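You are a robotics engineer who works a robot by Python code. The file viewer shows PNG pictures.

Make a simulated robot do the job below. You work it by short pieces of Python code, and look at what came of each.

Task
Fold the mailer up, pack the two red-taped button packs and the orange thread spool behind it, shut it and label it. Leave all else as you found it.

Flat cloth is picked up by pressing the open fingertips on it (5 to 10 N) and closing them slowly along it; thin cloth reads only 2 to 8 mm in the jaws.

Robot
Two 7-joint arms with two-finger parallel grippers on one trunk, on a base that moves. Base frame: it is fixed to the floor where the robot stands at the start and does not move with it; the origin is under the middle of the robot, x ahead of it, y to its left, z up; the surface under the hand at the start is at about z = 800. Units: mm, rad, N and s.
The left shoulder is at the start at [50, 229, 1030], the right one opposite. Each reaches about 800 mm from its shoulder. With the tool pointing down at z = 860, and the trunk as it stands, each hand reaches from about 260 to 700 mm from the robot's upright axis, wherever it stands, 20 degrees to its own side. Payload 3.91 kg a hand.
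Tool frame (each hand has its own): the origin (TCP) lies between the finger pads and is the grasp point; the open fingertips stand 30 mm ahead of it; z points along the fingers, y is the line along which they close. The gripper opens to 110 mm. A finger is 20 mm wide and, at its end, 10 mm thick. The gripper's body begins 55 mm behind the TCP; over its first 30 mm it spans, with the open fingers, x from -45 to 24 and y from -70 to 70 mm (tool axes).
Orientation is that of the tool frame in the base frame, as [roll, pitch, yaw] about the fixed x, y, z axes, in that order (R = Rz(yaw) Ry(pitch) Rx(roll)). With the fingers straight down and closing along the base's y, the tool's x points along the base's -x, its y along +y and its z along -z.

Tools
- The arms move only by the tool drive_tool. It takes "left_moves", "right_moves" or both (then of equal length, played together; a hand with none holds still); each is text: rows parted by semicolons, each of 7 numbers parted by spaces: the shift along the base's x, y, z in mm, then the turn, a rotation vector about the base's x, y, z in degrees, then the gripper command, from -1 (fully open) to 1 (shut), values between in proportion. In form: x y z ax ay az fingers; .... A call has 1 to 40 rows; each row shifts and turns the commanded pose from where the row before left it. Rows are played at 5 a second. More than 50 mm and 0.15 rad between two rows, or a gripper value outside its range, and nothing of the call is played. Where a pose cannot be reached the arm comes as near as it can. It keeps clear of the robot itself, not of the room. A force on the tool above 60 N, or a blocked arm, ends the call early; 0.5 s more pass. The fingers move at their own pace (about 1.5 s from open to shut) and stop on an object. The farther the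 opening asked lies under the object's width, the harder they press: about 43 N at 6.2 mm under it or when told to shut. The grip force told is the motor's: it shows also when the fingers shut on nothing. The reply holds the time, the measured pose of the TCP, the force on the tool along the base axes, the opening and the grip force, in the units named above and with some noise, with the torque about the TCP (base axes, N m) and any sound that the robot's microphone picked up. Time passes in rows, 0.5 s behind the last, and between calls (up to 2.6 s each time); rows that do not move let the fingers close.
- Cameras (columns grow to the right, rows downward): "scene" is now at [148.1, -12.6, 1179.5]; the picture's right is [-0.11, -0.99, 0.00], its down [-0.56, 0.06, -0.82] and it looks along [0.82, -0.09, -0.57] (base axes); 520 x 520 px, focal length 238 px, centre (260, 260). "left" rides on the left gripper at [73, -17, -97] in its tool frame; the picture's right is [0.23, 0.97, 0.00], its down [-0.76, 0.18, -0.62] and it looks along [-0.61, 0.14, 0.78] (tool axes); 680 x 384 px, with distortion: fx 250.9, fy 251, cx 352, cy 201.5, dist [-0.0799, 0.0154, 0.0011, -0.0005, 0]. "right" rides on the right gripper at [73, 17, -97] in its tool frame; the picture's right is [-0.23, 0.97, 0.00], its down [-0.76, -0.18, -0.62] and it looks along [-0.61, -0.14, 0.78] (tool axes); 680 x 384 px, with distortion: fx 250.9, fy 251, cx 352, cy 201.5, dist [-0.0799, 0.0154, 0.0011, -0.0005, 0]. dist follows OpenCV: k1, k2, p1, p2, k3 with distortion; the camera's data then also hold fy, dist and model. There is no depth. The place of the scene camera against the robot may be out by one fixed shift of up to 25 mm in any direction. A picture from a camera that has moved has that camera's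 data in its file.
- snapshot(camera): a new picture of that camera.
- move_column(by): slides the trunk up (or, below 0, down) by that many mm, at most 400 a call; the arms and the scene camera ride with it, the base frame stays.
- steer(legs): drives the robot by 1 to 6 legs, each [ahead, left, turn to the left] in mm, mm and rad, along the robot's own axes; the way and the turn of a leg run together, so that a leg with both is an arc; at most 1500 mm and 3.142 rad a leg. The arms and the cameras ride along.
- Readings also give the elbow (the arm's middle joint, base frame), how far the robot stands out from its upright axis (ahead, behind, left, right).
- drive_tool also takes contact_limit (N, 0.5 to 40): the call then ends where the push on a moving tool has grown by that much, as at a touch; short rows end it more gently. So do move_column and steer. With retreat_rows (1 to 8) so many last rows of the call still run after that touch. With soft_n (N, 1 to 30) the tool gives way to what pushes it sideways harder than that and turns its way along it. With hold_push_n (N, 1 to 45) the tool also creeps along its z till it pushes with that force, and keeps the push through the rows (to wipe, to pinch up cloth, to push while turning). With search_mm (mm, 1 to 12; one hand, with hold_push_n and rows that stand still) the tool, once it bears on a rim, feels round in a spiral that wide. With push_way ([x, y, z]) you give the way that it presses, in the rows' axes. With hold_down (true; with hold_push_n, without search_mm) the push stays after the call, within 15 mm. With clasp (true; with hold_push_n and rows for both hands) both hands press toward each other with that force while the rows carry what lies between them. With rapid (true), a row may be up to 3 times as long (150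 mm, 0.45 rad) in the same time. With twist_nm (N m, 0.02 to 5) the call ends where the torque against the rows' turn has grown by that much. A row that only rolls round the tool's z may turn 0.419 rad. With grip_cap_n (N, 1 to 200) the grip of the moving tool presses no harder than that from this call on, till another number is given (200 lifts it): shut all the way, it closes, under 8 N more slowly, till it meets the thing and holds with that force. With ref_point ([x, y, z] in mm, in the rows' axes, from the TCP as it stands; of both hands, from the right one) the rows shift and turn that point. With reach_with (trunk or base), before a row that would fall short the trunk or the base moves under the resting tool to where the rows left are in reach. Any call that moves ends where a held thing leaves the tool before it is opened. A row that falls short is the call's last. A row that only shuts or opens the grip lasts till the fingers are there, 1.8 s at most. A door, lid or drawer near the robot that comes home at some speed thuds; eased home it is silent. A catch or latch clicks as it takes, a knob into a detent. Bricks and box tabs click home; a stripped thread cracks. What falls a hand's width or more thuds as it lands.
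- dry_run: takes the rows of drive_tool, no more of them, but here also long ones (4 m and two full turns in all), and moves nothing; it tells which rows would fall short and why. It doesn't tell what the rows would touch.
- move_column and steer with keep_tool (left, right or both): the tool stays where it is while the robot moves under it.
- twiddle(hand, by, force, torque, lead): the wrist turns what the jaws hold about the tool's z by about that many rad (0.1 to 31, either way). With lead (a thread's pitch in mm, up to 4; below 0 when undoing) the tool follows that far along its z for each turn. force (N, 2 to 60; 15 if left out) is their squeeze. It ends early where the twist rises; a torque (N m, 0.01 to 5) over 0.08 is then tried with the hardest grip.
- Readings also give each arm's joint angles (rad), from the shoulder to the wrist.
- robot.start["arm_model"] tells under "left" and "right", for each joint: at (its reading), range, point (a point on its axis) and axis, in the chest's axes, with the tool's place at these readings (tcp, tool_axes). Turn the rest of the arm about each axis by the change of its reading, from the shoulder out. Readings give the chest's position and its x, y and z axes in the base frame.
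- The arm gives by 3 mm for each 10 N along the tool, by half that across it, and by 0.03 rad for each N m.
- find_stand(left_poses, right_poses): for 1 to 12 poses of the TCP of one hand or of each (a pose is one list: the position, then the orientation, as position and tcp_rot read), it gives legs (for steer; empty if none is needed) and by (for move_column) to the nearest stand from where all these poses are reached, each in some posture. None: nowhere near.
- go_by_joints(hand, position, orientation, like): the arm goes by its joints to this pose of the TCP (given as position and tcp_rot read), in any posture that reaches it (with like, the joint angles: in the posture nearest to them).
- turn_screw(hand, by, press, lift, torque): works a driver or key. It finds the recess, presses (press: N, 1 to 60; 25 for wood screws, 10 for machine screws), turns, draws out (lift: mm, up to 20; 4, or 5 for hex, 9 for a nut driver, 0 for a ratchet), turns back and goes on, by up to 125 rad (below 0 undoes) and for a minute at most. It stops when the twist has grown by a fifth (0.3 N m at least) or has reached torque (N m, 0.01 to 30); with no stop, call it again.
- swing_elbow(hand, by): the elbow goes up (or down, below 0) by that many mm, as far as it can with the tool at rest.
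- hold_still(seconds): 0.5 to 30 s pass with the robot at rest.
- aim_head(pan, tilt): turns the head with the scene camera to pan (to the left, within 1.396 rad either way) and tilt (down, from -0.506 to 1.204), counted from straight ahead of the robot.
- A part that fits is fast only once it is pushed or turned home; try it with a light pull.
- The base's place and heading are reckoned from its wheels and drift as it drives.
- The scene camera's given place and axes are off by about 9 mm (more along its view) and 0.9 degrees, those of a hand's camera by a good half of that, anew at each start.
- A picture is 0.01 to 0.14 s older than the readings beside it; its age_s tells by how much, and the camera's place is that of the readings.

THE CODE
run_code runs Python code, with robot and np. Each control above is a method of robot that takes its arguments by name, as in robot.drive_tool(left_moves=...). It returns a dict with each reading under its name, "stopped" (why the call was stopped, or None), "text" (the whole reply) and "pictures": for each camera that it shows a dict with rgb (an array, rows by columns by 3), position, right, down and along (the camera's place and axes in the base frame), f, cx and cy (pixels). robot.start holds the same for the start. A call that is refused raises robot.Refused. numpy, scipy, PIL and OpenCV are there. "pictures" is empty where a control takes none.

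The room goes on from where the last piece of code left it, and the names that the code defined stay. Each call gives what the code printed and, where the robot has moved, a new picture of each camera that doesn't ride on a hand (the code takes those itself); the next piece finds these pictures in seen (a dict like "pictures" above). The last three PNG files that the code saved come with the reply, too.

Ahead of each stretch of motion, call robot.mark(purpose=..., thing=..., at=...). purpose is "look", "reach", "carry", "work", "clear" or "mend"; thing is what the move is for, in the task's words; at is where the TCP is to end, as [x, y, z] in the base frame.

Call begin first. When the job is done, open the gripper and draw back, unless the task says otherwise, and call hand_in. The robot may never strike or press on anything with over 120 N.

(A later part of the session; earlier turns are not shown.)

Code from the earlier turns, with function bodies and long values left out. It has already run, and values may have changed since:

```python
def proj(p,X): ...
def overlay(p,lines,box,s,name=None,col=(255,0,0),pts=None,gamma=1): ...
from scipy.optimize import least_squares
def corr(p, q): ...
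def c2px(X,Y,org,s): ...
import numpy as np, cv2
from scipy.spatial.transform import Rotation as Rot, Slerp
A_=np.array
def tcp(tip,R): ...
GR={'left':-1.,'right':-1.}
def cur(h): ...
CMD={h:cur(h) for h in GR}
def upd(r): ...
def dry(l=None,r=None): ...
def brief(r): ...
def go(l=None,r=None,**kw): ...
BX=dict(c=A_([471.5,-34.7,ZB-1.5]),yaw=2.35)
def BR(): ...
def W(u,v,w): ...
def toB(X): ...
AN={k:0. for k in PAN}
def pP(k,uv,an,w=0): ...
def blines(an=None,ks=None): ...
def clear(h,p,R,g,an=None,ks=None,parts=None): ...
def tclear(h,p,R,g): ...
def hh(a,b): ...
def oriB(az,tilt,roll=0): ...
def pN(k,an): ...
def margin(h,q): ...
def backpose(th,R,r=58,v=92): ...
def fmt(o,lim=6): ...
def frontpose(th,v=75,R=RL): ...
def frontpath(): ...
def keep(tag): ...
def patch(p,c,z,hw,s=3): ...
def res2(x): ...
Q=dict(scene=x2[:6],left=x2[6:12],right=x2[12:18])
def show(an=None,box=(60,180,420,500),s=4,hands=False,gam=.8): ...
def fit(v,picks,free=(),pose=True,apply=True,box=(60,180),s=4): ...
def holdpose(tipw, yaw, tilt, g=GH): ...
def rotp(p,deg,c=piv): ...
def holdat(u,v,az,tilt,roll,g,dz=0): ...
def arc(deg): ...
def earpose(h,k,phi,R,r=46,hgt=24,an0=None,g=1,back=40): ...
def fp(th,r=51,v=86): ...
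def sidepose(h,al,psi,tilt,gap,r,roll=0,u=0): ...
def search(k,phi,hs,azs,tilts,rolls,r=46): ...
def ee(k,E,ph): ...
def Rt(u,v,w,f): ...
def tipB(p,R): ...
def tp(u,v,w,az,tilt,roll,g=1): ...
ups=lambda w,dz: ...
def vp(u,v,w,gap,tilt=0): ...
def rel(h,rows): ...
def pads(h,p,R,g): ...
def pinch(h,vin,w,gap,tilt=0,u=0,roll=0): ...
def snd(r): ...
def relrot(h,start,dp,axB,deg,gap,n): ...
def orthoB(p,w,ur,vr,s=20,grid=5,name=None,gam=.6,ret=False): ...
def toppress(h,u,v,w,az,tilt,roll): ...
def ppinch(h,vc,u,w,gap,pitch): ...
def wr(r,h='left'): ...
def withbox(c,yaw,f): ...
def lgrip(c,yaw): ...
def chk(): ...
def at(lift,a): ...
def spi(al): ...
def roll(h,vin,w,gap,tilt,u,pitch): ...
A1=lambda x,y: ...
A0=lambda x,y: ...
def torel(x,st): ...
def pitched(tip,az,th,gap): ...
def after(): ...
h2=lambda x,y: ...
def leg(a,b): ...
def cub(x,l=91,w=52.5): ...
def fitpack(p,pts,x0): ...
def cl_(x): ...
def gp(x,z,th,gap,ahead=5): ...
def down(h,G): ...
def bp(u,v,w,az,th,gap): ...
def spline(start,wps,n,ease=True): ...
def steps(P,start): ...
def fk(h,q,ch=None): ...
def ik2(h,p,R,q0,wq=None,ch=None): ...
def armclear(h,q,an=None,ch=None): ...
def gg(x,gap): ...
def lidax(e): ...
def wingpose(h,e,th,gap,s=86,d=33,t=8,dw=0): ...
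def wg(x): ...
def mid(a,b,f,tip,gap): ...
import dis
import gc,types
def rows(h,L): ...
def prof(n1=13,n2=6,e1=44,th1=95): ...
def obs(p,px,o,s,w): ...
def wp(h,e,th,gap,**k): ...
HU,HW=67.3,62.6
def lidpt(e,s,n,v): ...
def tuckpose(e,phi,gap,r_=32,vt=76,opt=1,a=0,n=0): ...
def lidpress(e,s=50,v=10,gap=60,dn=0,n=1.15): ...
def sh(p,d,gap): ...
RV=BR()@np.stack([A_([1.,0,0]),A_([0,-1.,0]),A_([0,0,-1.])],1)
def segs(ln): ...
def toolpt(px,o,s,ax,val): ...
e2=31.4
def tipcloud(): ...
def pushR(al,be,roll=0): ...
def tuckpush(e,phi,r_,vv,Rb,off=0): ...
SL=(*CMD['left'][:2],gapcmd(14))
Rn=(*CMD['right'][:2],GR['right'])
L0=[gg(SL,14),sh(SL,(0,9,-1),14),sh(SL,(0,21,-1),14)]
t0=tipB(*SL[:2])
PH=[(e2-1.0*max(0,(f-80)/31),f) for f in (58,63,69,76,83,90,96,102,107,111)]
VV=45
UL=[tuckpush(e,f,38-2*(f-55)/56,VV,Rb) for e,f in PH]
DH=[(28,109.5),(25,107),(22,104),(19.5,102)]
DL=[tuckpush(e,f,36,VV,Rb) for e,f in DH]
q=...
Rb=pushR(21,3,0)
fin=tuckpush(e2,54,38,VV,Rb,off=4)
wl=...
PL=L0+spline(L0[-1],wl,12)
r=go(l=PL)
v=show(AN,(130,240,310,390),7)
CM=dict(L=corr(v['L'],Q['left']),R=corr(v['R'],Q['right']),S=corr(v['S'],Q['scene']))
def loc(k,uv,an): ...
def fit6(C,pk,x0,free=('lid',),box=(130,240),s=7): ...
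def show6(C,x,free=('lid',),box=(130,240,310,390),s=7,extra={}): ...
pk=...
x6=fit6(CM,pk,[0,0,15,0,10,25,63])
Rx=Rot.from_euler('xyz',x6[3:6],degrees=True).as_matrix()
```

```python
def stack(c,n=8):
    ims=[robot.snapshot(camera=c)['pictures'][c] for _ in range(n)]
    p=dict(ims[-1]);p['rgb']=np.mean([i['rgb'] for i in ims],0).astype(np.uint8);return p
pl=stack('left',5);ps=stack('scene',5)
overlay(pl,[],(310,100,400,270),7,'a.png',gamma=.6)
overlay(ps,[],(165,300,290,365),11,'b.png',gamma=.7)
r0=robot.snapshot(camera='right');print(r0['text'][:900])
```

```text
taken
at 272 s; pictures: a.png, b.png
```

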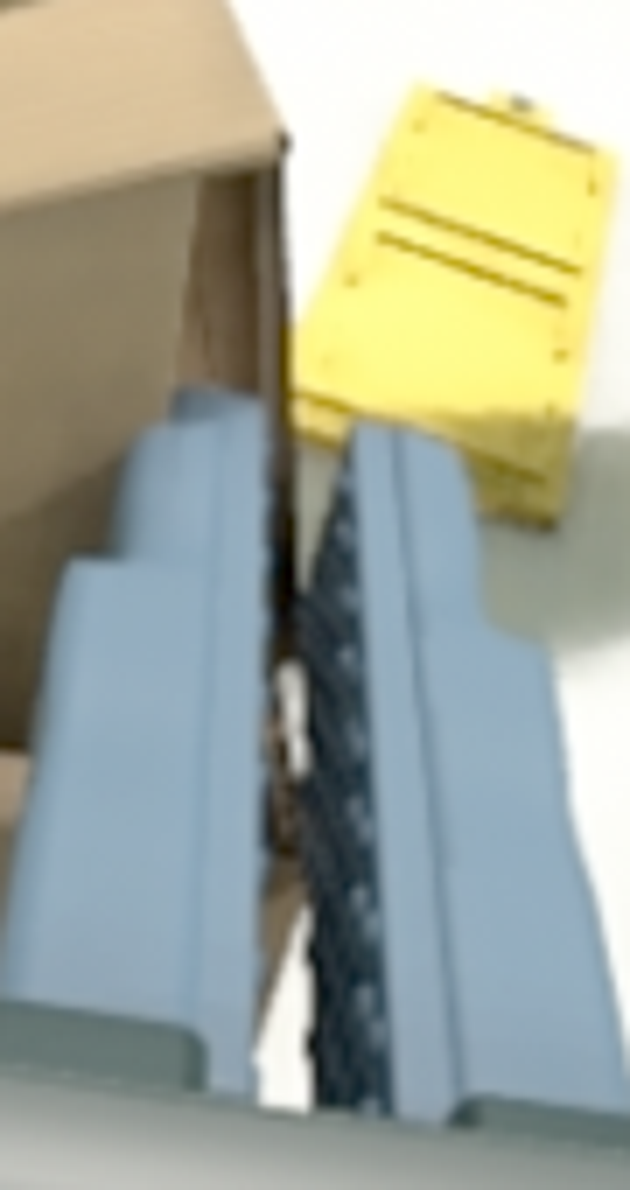

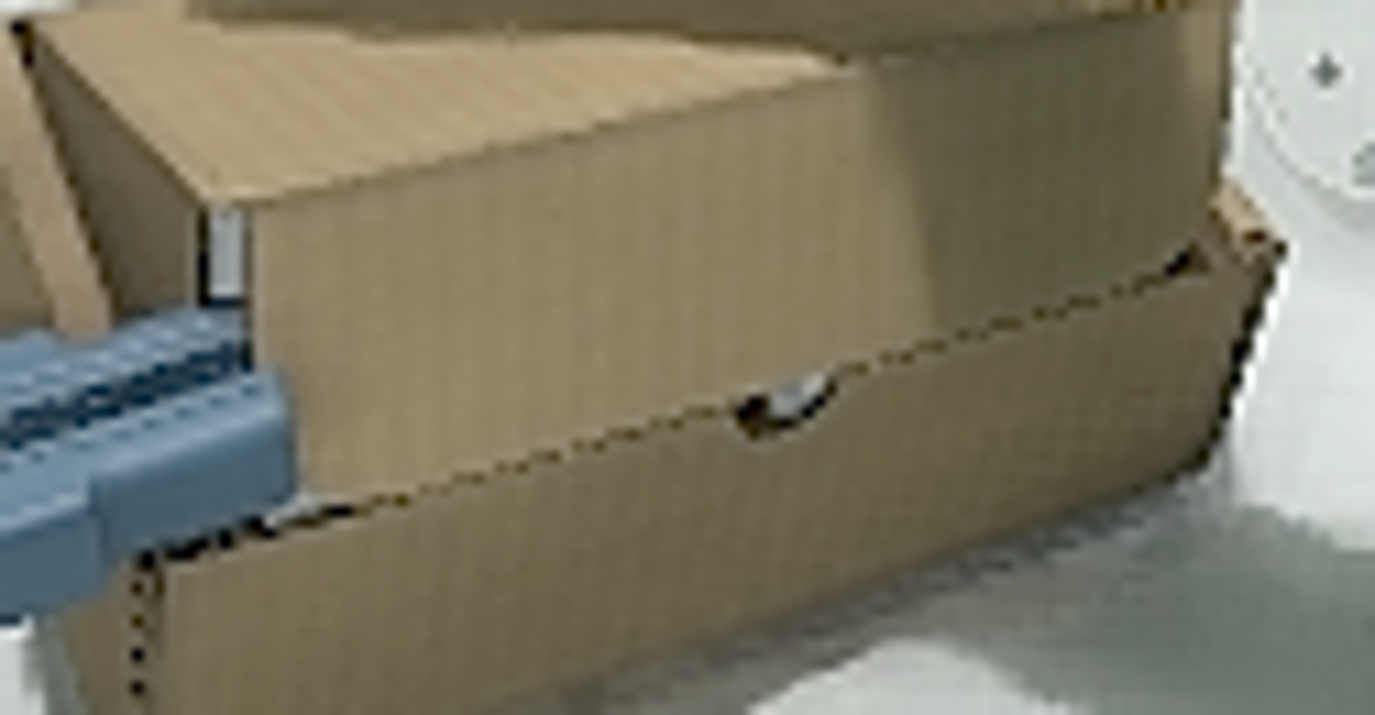

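```python
pk[7]=('R',None,(67.3,105.3,62.8),(418,466));pk[9]=('R',None,(66.8,105.3,0),(457,392))
x6=fit6(CM,pk,x6)
Rx0=Rot.from_euler('xyz',x6[3:6],degrees=True).as_matrix();t0b=x6[:3];e0=90-x6[6]
pL,RL=cur('left')[:2];pR,RR=cur('right')[:2]
tL=Rx0.T@(toB(pL+30*RL[:,2])-t0b);RLb=Rx0.T@BR().T@RL
c0=lidpt(e0,129.6,0,0);d=tL-c0;r0_=np.hypot(d[0],d[2]);phi0=e0+np.degrees(np.arctan2(-d[2],-d[0]))
print('L tip',tL.round(1),'r',r0_,'phi',phi0,'e',e0)
def pose_at(fr,fy):
    Rm=Rot.from_euler('xyz',[x6[3]*(1-fr),x6[4]*(1-fr),x6[5]*(1-fy)],degrees=True).as_matrix()
    edge=A_([0,-110.,0]);e_w=Rx0@edge+t0b;e_w[2]*=(1-fr)
    Rz0=Rot.from_euler('z',x6[5],degrees=True).as_matrix();Rz=Rot.from_euler('z',x6[5]*(1-fy),degrees=True).as_matrix()
    piv=e_w+Rz0@A_([0,45.,0]);e2_=piv-Rz@A_([0,45.,0])
    return Rm,e2_-Rm@edge
FC=A_([[x,sg*y,30] for x in(-9.5,9.5) for sg in(1,-1) for y in(30,36)],float)
RRb=BR().T@RR;RVb=BR().T@RV
def gapR(pb,Rb_,Rm,tm,e):
    S,N=lidax(e);X=((FC@Rb_.T+pb)-tm)@Rm-A_([HU,0,HW]);return X@N,X@S,X[:,1]
n_,s_,v_=gapR(toB(pR),RRb,Rx0,t0b,e0);print(n_.round(1),s_.round(),v_.round())
print(pose_at(1,1))
```

```text
[-15.3   6.3  25.5  12.4  -0.4  23.   64.9] [[-2.7, -0.2], [0.0, -0.6], [1.9, 0.6], [0.3, 3.0], [-1.1, -0.8], [3.2, -2.0], [-0.2, 0.1], [-5.3, 0.6], [0.2, -2.1], [-1.7, -6.1], [0.4, 0.6], [1.4, 1.3], [2.0, -0.6], [0.6, 0.5]]
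L tip [-60.7  85.3  85.9] r 33.52936679284703 phi 96.50197990632587 e 25.131644135512502
[ 0.   0.1 -1.  -1.1  9.1  9.2  8.1  8. ] [42. 45. 16. 13. 27. 30.  1. -2.] [-28. -33.  26.  31. -35. -41.  19.  24.]
(array([[1., 0., 0.],
       [0., 1., 0.],
       [0., 0., 1.]]), array([ 9.162, 13.899,  0.   ]))
at 272 s; pictures: none, as the robot has not moved
```

```python
def ss(i,a,b): x=np.clip((i-a)/(b-a),0,1);return .4*x+.6*x*x*(3-2*x)
def tuckR(e,phi): return BR().T@tuckpose(e,phi,0,opt=-1)[1]
relL=Rot.from_matrix(tuckR(e0,phi0).T@RLb).as_rotvec();print(np.degrees(relL))
relR=Rot.from_matrix(RRb@RVb.T).as_rotvec()
NN=17;ML=[];MR=[];ST=[]
for i in range(1,NN+1):
    fr=ss(i,1.5,11);fy=ss(i,3,NN);e=e0+(31-e0)*ss(i,1,9);phi=phi0+(55-phi0)*ss(i,2,NN-1)
    Rm,tm=pose_at(fr,fy)
    S,Nn=lidax(e);T=np.cos(np.radians(phi))*S-np.sin(np.radians(phi))*Nn
    tip=Rm@(lidpt(e,129.6,0,tL[1])+r0_*T)+tm
    Rl=BR()@Rm@tuckR(e,phi)@Rot.from_rotvec(relL*(1-fr)).as_matrix()
    pl_=tcp(W(*tip),Rl)
    Rr=Rot.from_rotvec(relR*(1-ss(i,2,8))).as_matrix()@RVb
    fs=ss(i,8,NN);want=Rm@lidpt(e,43.5+11*fs,0,-30.5+7*fs)+tm
    pb=want-Rr@FC[:2].mean(0);nt=-1.1+2.1*ss(i,0,4)-.8*ss(i,NN-3,NN)
    for _ in range(3): pb=pb+(Rm@Nn)*(nt-gapR(pb,Rr,Rm,tm,e)[0].min())
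    k=max(0,1-i/2)
    ML.append((pl_+k*(CMD['left'][0]-pL),Rot.from_rotvec(k*Rot.from_matrix(CMD['left'][1]@RL.T).as_rotvec()).as_matrix()@Rl,1.))
    MR.append((W(*pb)+k*(CMD['right'][0]-pR),BR()@Rr,GR['right']));ST.append((Rm,tm,e,phi))
print(steps(ML,(*CMD['left'][:2],1)),steps(MR,(*CMD['right'][:2],1)))
q=r['left_joint angles']
for a,b,(Rm,tm,e,phi) in zip(ML,MR,ST):
    q,er=ik2('left',a[0],a[1],q)
    print(round(e),round(phi),tipB(*a[:2]),tipB(*b[:2]),gapR(toB(b[0]),BR().T@b[1],Rm,tm,e)[0][:4].round(1),tclear('left',*a),hh(a,b),q.round(2))
print(dry(l=ML,r=MR))
```

```text
[-3.715  8.667 16.116]
(np.float64(7.7), np.float64(6.8)) (np.float64(5.8), np.float64(1.2))
25 97 [-92.7  40.6 128.5] [35.2 10.  95.9] [-3.5 -3.4 -4.6 -4.7] 83.8 83.0 [ 0.54  1.05 -0.99  2.11 -0.51  0.27 -1.63]
26 97 [-97.1  42.5 127.3] [38.3  7.  98.7] [ 0.6  0.6  0.  -0.1] 80.8 91.4 [ 0.52  1.07 -0.99  2.13 -0.48  0.26 -1.64]
26 95 [-98.3  43.9 126. ] [38.   8.5 98. ] [0.7 0.6 1.2 1.3] 75.5 92.5 [ 0.51  1.07 -0.99  2.13 -0.43  0.26 -1.63]
27 93 [-98.4  47.5 124.3] [38.1 10.3 97.3] [1.2 1.  2.8 3. ] 68.7 93.5 [ 0.5   1.08 -0.99  2.12 -0.37  0.28 -1.62]
28 90 [-98.   52.1 122.1] [38.2 12.3 96. ] [1.3 1.  4.1 4.4] 61.3 94.3 [ 0.5   1.09 -0.99  2.1  -0.31  0.31 -1.57]
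29 87 [-97.2  57.5 119.7] [38.5 14.5 94.4] [1.4 1.  5.2 5.6] 54.1 94.9 [ 0.5   1.09 -0.99  2.08 -0.28  0.36 -1.49]
30 83 [-95.8  63.4 117.2] [39.1 16.5 92.7] [1.5 1.  6.2 6.7] 47.6 95.4 [ 0.5   1.09 -0.99  2.04 -0.26  0.42 -1.39]
31 80 [-93.7  69.5 114.7] [39.9 18.4 90.8] [1.5 1.  6.9 7.4] 42.1 95.6 [ 0.51  1.09 -0.99  2.   -0.26  0.5  -1.27]
31 76 [-91.1  75.5 112.4] [40.3 20.1 89.4] [1.6 1.  7.2 7.7] 37.9 95.2 [ 0.53  1.08 -0.99  1.94 -0.27  0.58 -1.15]
31 72 [-88.3  81.  110. ] [40.3 21.5 88.2] [1.5 1.  7.  7.6] 34.2 94.6 [ 0.55  1.07 -0.99  1.89 -0.28  0.66 -1.04]
31 68 [-84.8  85.7 109.1] [40.3 22.5 87.7] [1.5 1.  6.5 7. ] 32.4 92.4 [ 0.57  1.05 -0.99  1.83 -0.3   0.74 -0.94]
31 65 [-81.   88.8 110.8] [40.3 22.5 88.5] [1.4 1.  5.3 5.7] 34.0 88.3 [ 0.59  1.03 -0.99  1.79 -0.32  0.8  -0.85]
31 61 [-77.2  91.7 112.3] [40.2 22.6 89.2] [1.3 1.  4.2 4.5] 35.8 84.2 [ 0.62  1.02 -0.99  1.75 -0.34  0.86 -0.77]
31 59 [-73.6  94.3 113.7] [40.  22.8 90. ] [1.2 1.  3.1 3.3] 37.6 80.5 [ 0.64  1.   -0.99  1.71 -0.36  0.92 -0.7 ]
31 57 [-70.3  96.4 114.9] [39.7 23.  90.4] [0.9 0.8 2.  2.1] 39.2 77.2 [ 0.66  0.98 -0.99  1.67 -0.37  0.96 -0.64]
31 55 [-67.5  98.  115.7] [39.5 23.3 90.7] [0.5 0.4 0.9 1. ] 40.4 74.5 [ 0.68  0.97 -0.99  1.64 -0.38  1.   -0.61]
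31 55 [-65.3  99.2 115.7] [39.3 23.4 90.8] [0.2 0.2 0.2 0.2] 40.4 72.9 [ 0.69  0.95 -0.99  1.62 -0.38  1.03 -0.6 ]
every row is in reach
every row is in reach
at 272 s; pictures: scene
```

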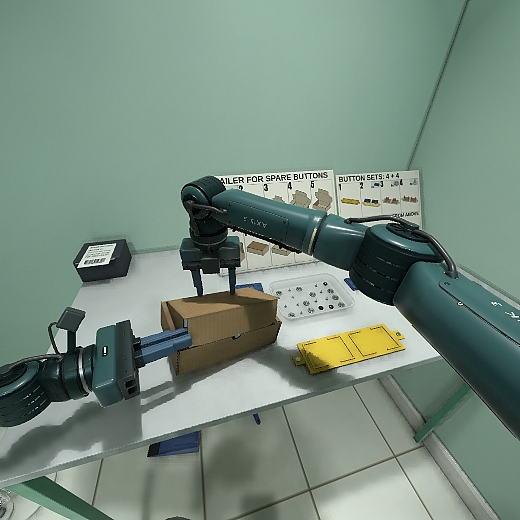

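```python
robot.mark(purpose='mend',thing="mailer",at=[float(x) for x in ML[-1][0]])
r=go(l=ML,r=MR);snd(r);wr(r,'left');wr(r,'right')
print(tipB(*cur('left')[:2]),tipB(*cur('right')[:2]),r['chest position'])
if r['stopped'] is None:
    BX['c']=BX['c']+BR()@pose_at(1,1)[1];AN.update(lid=59,tuck=55)
v=show(AN,(130,240,310,390),7)
```

```text
Traceback (most recent call last):
  File "code168", line 2, in <module>
    r=go(l=ML,r=MR);snd(r);wr(r,'left');wr(r,'right')
TypeError: list indices must be integers or slices, not str
at 276 s; pictures: scene
```

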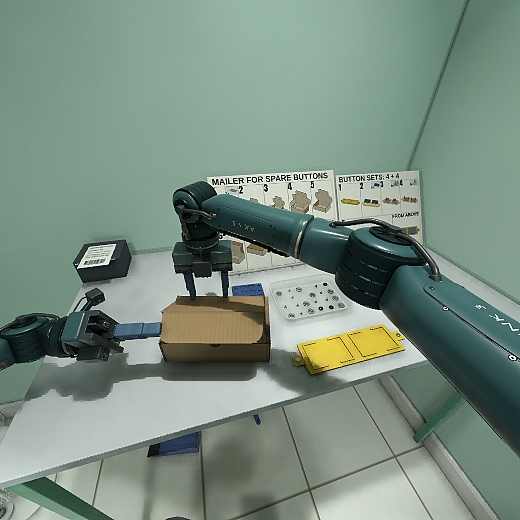

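```python
import sys
dis.dis(upd);dis.dis(cur)
tb=getattr(sys,'last_traceback',None);print(tb)
cand=[o for o in gc.get_objects() if isinstance(o,dict) and 'left_position' in o and 'time_s' in o]
print(sorted(o['time_s'] for o in cand)[-4:])
used=set()
for o in list(globals().values()):
    if isinstance(o,types.FunctionType):
        st_=[o.__code__]
        while st_:
            c_=st_.pop();used|=set(c_.co_names);st_+=[k for k in c_.co_consts if isinstance(k,types.CodeType)]
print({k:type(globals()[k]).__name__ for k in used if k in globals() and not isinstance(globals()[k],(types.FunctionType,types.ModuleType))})
```

```text
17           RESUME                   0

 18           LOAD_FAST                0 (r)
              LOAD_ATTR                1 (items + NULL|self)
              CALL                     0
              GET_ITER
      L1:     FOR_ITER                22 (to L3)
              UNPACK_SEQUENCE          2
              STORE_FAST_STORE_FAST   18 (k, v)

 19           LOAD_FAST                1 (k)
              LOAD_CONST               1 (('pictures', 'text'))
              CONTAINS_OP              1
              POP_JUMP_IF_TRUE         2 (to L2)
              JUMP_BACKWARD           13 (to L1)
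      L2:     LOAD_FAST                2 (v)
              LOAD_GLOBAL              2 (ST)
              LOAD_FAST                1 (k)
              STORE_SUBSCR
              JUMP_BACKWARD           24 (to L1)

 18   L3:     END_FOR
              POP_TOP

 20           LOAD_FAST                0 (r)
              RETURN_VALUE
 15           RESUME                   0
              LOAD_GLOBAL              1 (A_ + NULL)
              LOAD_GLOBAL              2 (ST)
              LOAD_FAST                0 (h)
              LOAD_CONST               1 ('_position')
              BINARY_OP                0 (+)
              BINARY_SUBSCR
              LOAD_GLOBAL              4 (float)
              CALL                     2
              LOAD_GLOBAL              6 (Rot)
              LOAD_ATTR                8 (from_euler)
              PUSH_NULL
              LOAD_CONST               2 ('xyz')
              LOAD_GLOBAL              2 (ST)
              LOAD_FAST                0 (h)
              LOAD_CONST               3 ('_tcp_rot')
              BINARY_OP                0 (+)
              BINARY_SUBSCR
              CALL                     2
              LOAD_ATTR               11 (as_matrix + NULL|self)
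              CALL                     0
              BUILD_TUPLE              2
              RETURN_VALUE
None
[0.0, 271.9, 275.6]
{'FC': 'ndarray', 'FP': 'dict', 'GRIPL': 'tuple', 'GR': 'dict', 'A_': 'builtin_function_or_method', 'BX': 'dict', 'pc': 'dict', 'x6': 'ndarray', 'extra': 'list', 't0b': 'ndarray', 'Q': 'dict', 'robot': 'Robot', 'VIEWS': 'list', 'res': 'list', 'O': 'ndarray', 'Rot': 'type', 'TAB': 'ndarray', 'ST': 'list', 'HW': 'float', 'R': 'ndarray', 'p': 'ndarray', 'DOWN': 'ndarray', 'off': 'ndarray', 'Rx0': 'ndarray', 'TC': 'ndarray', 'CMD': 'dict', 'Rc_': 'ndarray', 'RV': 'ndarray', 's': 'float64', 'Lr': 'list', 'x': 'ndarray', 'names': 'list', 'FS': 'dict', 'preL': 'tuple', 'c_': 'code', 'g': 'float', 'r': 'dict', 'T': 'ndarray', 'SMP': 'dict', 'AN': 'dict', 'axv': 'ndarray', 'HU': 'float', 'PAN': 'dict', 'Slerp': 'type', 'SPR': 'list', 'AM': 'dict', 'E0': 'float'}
at 276 s; pictures: none, as the robot has not moved
```

```python
ST={};r=max(cand,key=lambda o:o['time_s']);upd(r)
print(r['stopped'])
if r['stopped'] is None:
    CMD['left']=ML[-1][:2];CMD['right']=MR[-1][:2];GR['left']=1.
    BX['c']=BX['c']+BR()@pose_at(1,1)[1];AN.update(lid=59,tuck=55)
brief(r);snd(r);wr(r,'left');wr(r,'right')
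print(tipB(*cur('left')[:2]),tipB(*cur('right')[:2]),r['chest position'])
v=show(AN,(130,240,310,390),7)
```

```text
None
t 275.6 stopped: None | left joints allow a turn about the tool's z of: [2.793, -4.363] / right joints allow a turn about the tool's z of: [2.094, -3.84]
  left [488.9 -62.5 917.3] err [-0.9 -0.7  0.1] 0.2deg F [-0.3, -0.9, 2.4] gap 2.3 18.1 q [0.841, 0.997, -1.218, 1.614, -0.227, 1.0, -0.721]
  right [ 577.3 -183.5  921.7] err [ 0.9 -0.7 -0.6] 0.2deg F [0.1, -0.4, 1.1] gap 59.9 0.1 q [1.489, -0.035, -1.429, 0.944, -1.726, 1.639, 0.97]
extra: []
left F box [-0.2 -0.9  2.4] T box [-0.14 -0.07  0.  ] TCP [-75.2 114.5 115.8] contact u,v ~ None
right F box [ 0.2 -0.4  1.1] T box [-0.06 -0.03 -0.02] TCP [ 31.2   8.9 120.2] contact u,v ~ None
[-75.2  84.5 115.8] [31.3  8.9 90.2] [32.6, -134.6, 1117.5]
at 276 s; pictures: a.png, b.png, c.png
```

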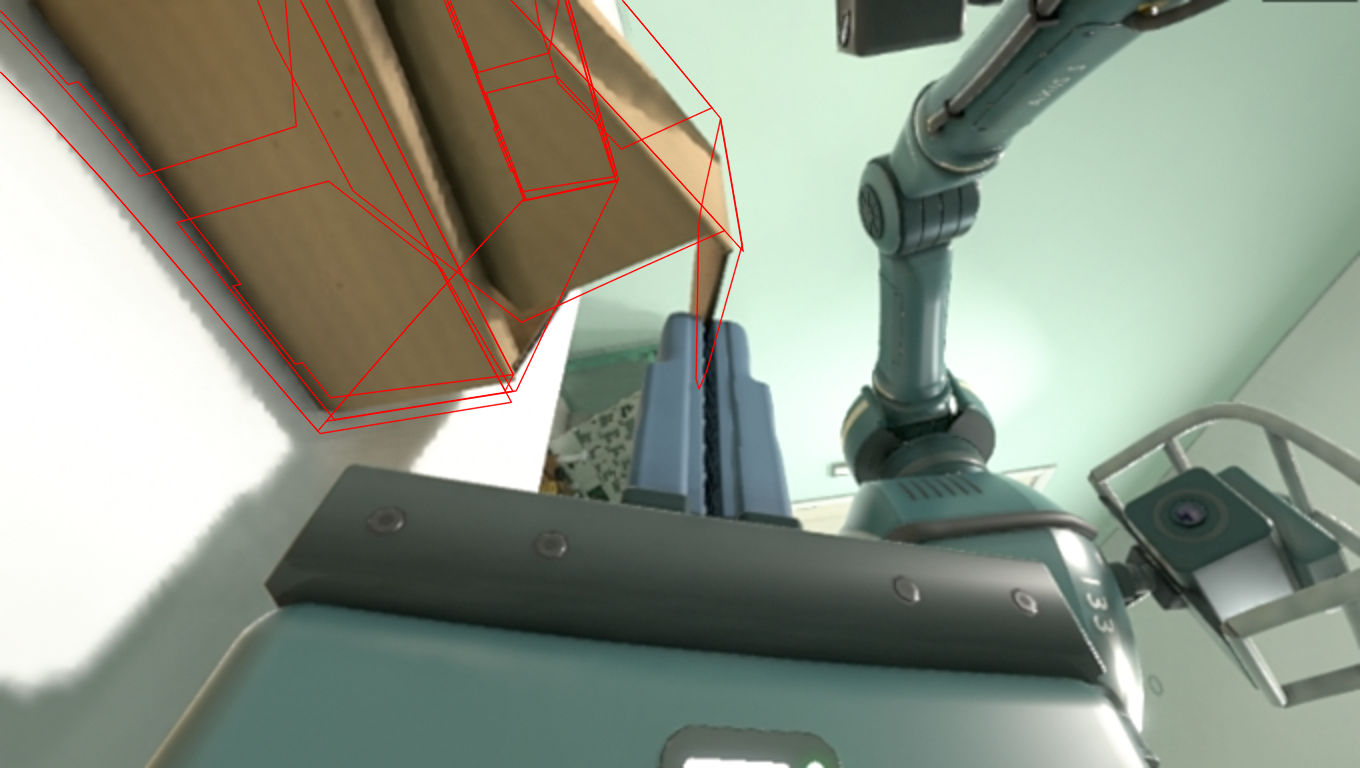

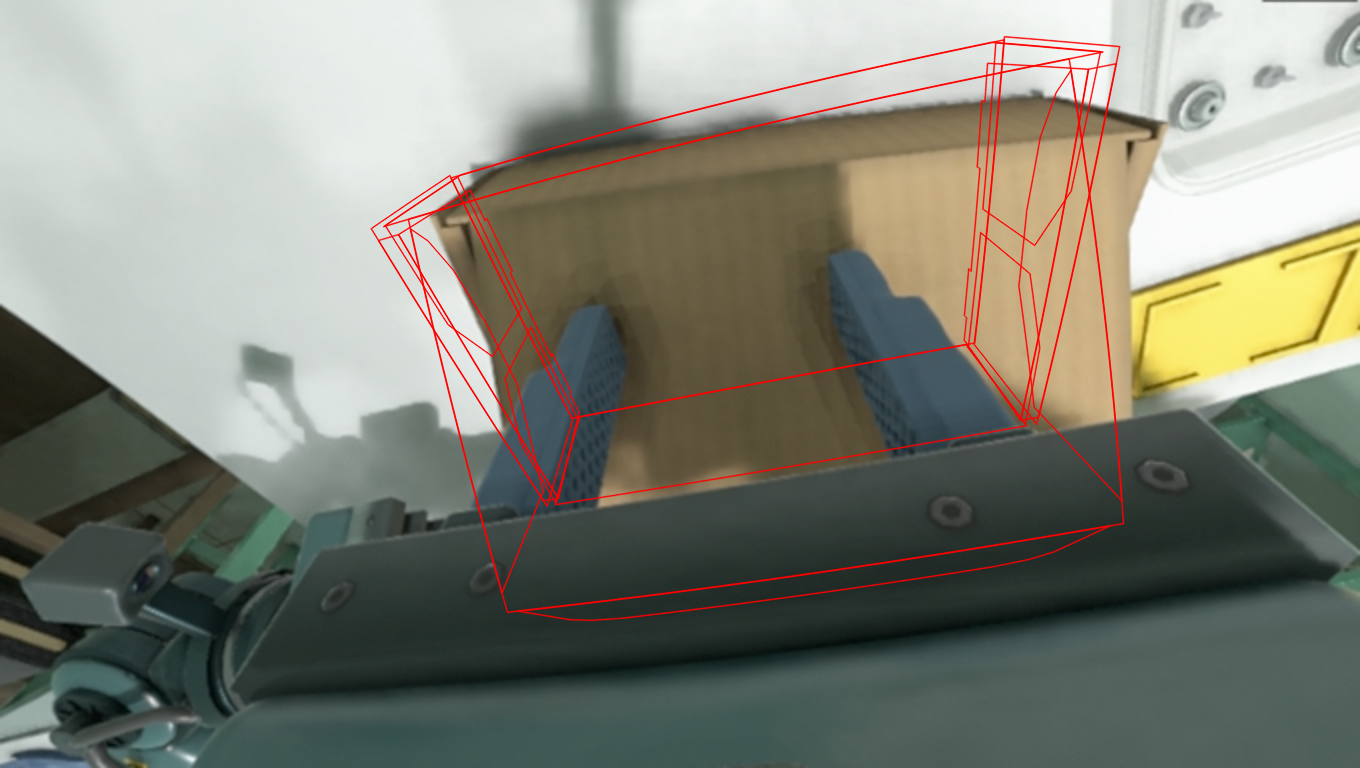

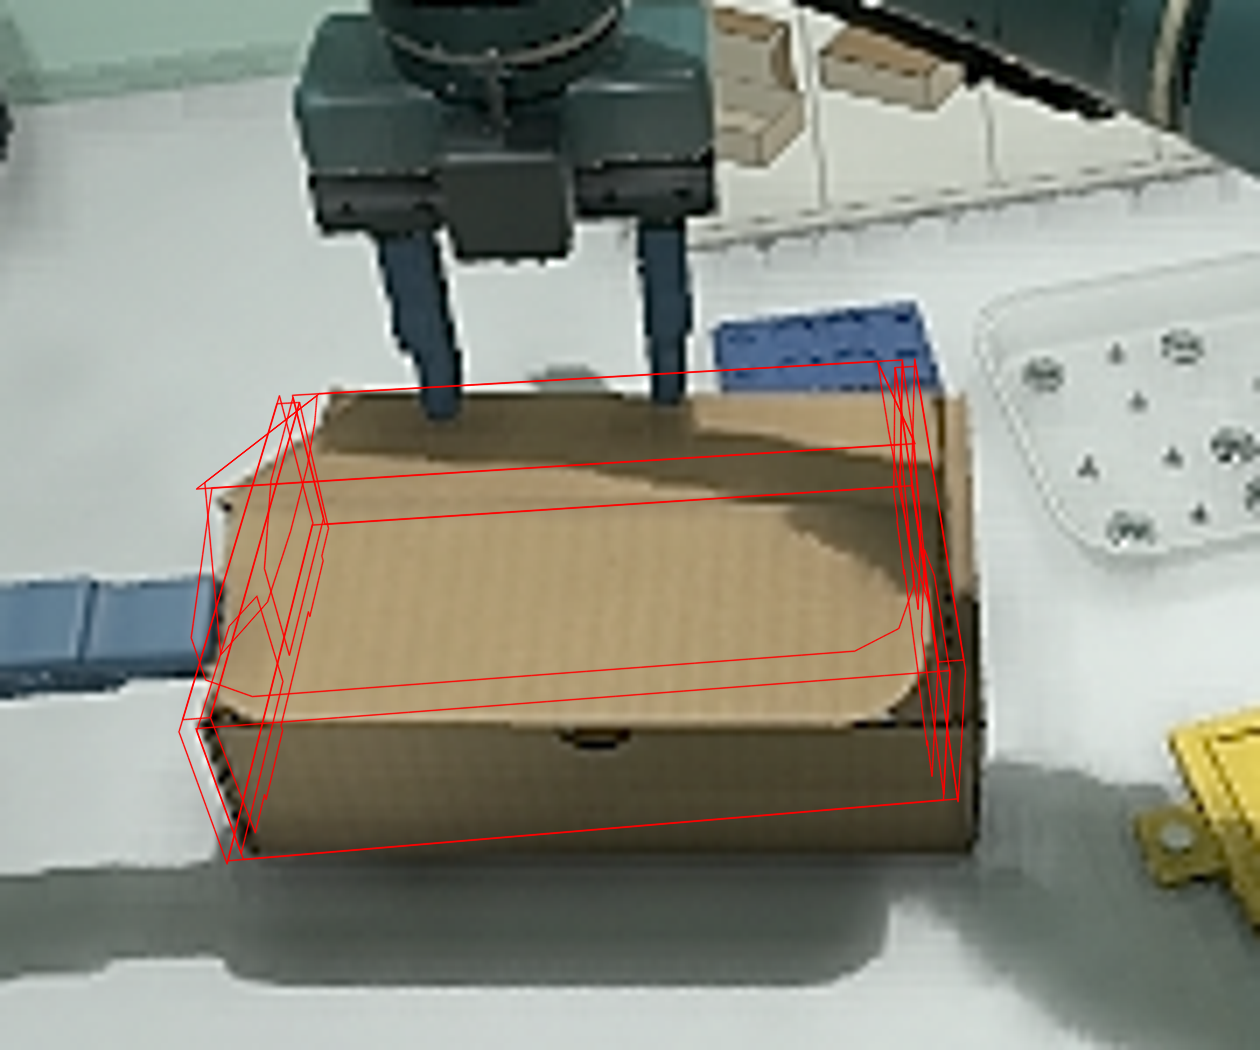

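```python
CM=dict(L=corr(v['L'],Q['left']),R=corr(v['R'],Q['right']),S=corr(v['S'],Q['scene']))
pk=[('S',None,(-67,109,0),(248,856)),('S',None,(-67,110,63),(198,726)),('S',None,(-67,-110,63),(984,725)),('S',None,(-67,-109,0),(974,852)),
('S',None,(67,-110.5,63),(968,395)),('S',None,(67,110.5,63),(330,390)),('S','lid',(259.2,96.3),(216,499)),('S','lid',(259.2,-96.3),(945,505)),
('R',None,(67.3,105.3,62.8),(447,221)),('R',None,(67.3,-105.3,62.8),(1151,133)),('R',None,(66.8,-105.3,0),(1045,101)),('R',None,(66.8,105.3,0),(492,171)),
('L',None,(-67,110,0),(328,411)),('L',None,(-67,110,63),(508,378)),('L','lid',(259.2,-96.3),(719,159)),('L','lid',(259.2,96.3),(734,250))]
x7=fit6(CM,pk,[-5,-10,0,0,0,-5,60])
picks=[('S','front',(-129.6,105.3),(212,726)),('S','base',(-66.8,109),(248,856)),('S','base',(-66.8,-109),(974,852)),('S','lid',(259.2,96.3),(216,499)),('S','lid',(259.2,-96.3),(945,505)),
('R','back',(129.6,105.3),(447,221)),('R','back',(129.6,-105.3),(1151,133)),('R','base',(66.8,-105.3),(1045,101)),('R','base',(66.8,105.3),(492,171)),
('L','base',(-66.8,110),(328,411)),('L','lid',(259.2,96.3),(734,250)),('L','lid',(259.2,-96.3),(719,159))]
x=fit(v,picks,free=('lid',),box=(130,240),s=7)
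print(tipB(*cur('left')[:2]),tipB(*cur('right')[:2]))
v=show(AN,(130,240,310,390),7)
```

```text
[-11.  -11.7   1.6  -0.5  -0.3  -6.1  60.4] [[0.1, -0.1], [-0.5, -0.6], [1.2, 0.6], [0.9, 1.7], [1.7, -0.0], [0.5, 0.1], [1.0, 0.2], [-0.4, -0.1], [-5.8, -3.8], [1.1, -0.4], [-3.9, -0.5], [5.0, -3.8], [-0.9, 3.3], [4.0, 4.5], [3.1, -0.4], [0.1, 1.1]]
fit [ 531.768 -197.34   -15.028   59.702] res [ 1.2 -0.4  0.1  0.1  1.2  2.3  2.3  0.2  0.9  0.6 -3.2 -2.2 -1.8  0.3 -5.1 -0.4  5.5 -2.9  0.9  3.5 -0.1  0.1  1.6 -0.8]
[-73.3  89.3 115.8] [40.5 25.2 90.2]
at 276 s; pictures: a.png, b.png, c.png
```

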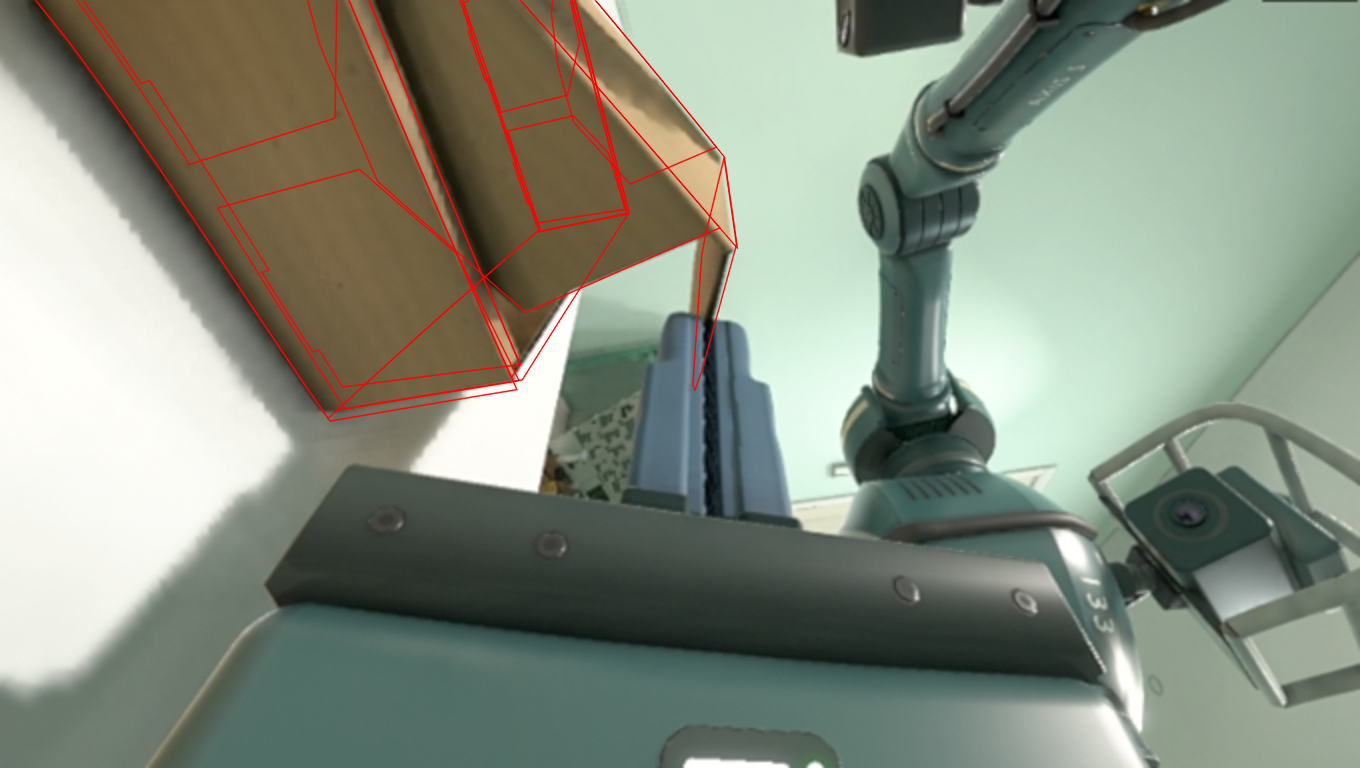

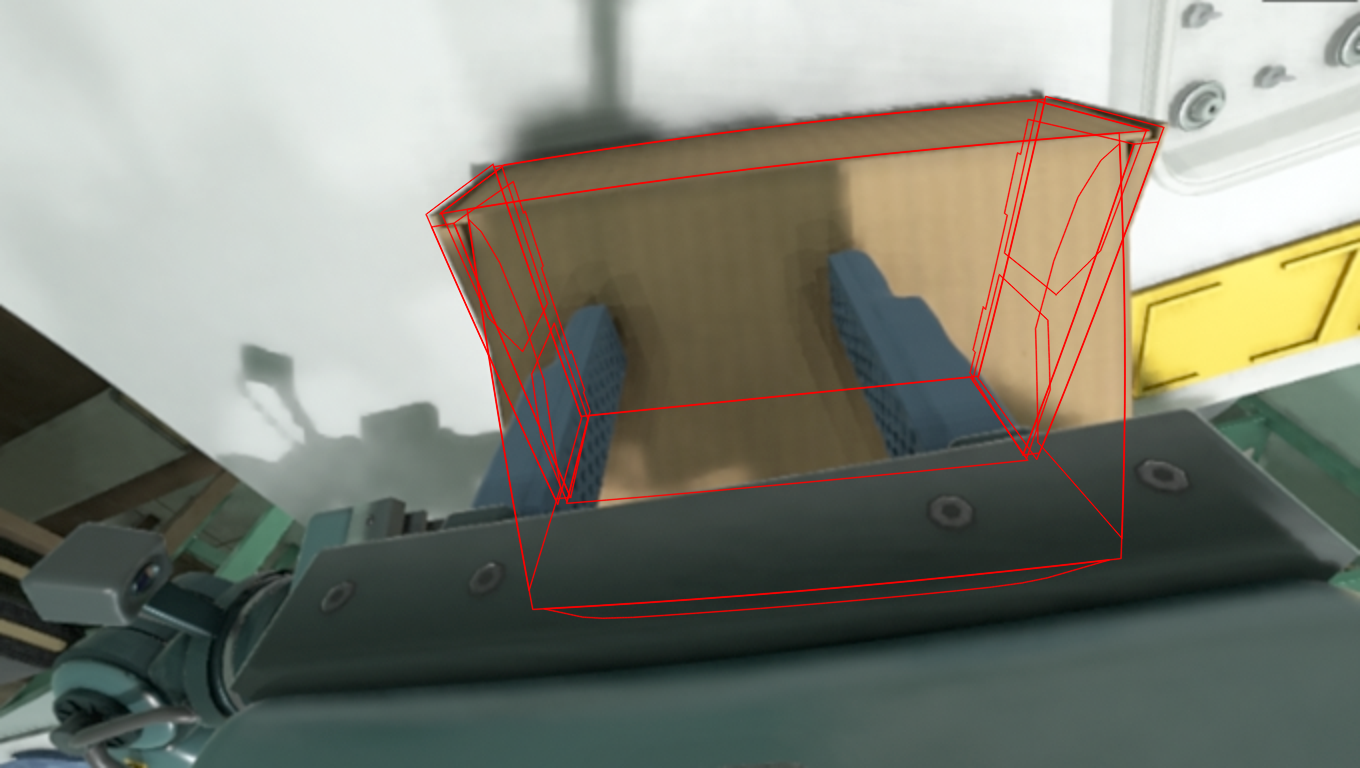

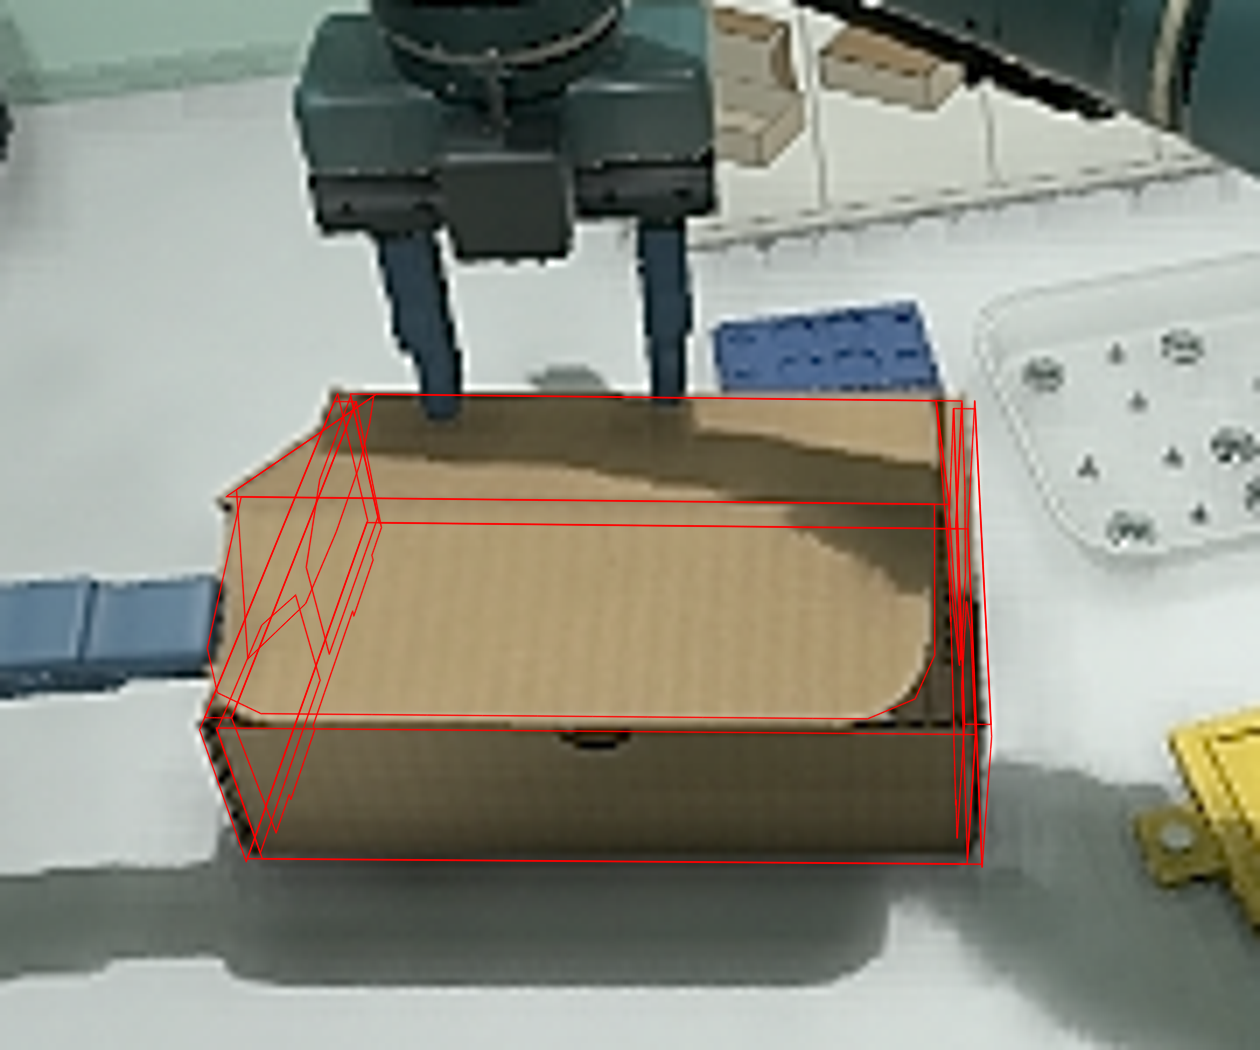

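```python
e2=30.3
RV=BR()@np.stack([A_([1.,0,0]),A_([0,-1.,0]),A_([0,0,-1.])],1)
SRn=(*CMD['right'][:2],GR['right']);SL=(*CMD['left'][:2],1.)
fr_=lidpress(e2,s=54,v=25,dn=-.3)
RRw=spline(SRn,[fr_],3)
LL=[SL]*3+[gg(SL,26),gg(SL,26),gg(SL,26),sh(SL,(0,8,0),26),sh(SL,(-1,20,2),26)]
RRw=RRw+[fr_]*(len(LL)-3)
robot.mark(purpose='mend',thing="mailer's front tuck",at=[float(x) for x in LL[-1][0]])
r=go(l=LL,r=RRw);snd(r);wr(r,'left');wr(r,'right')
print(tipB(*cur('left')[:2]),tipB(*cur('right')[:2]),r['chest position'])
v=show(AN,(130,240,310,390),7)
```

```text
t 278.0 stopped: None | left joints allow a turn about the tool's z of: [2.793, -4.363] / right joints allow a turn about the tool's z of: [1.92, -4.014]
  left [490.9 -42.  917.9] err [-3.1  0.3 -1.3] 0.1deg F [-0.5, -0.1, 0.0] gap 26.1 0.1 q [0.834, 1.033, -1.204, 1.595, -0.215, 1.056, -0.726]
  right [ 569.4 -181.3  923.1] err [ 1.1 -0.   1. ] 0.1deg F [0.6, 0.3, 2.6] gap 59.9 0.1 q [1.484, -0.019, -1.424, 0.99, -1.726, 1.648, 1.105]
extra: []
left F box [-0.5 -0.2  0. ] T box [0.04 0.03 0.  ] TCP [-79.7 139.4 116.4] contact u,v ~ None
right F box [0.5 0.4 2.6] T box [-0.07  0.   -0.01] TCP [ 32.2  25.2 121.6] contact u,v ~ None
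[-76.7 109.6 116.4] [32.2 25.2 91.6] [32.6, -134.6, 1117.5]
at 278 s; pictures: scene, a.png, b.png, c.png
```

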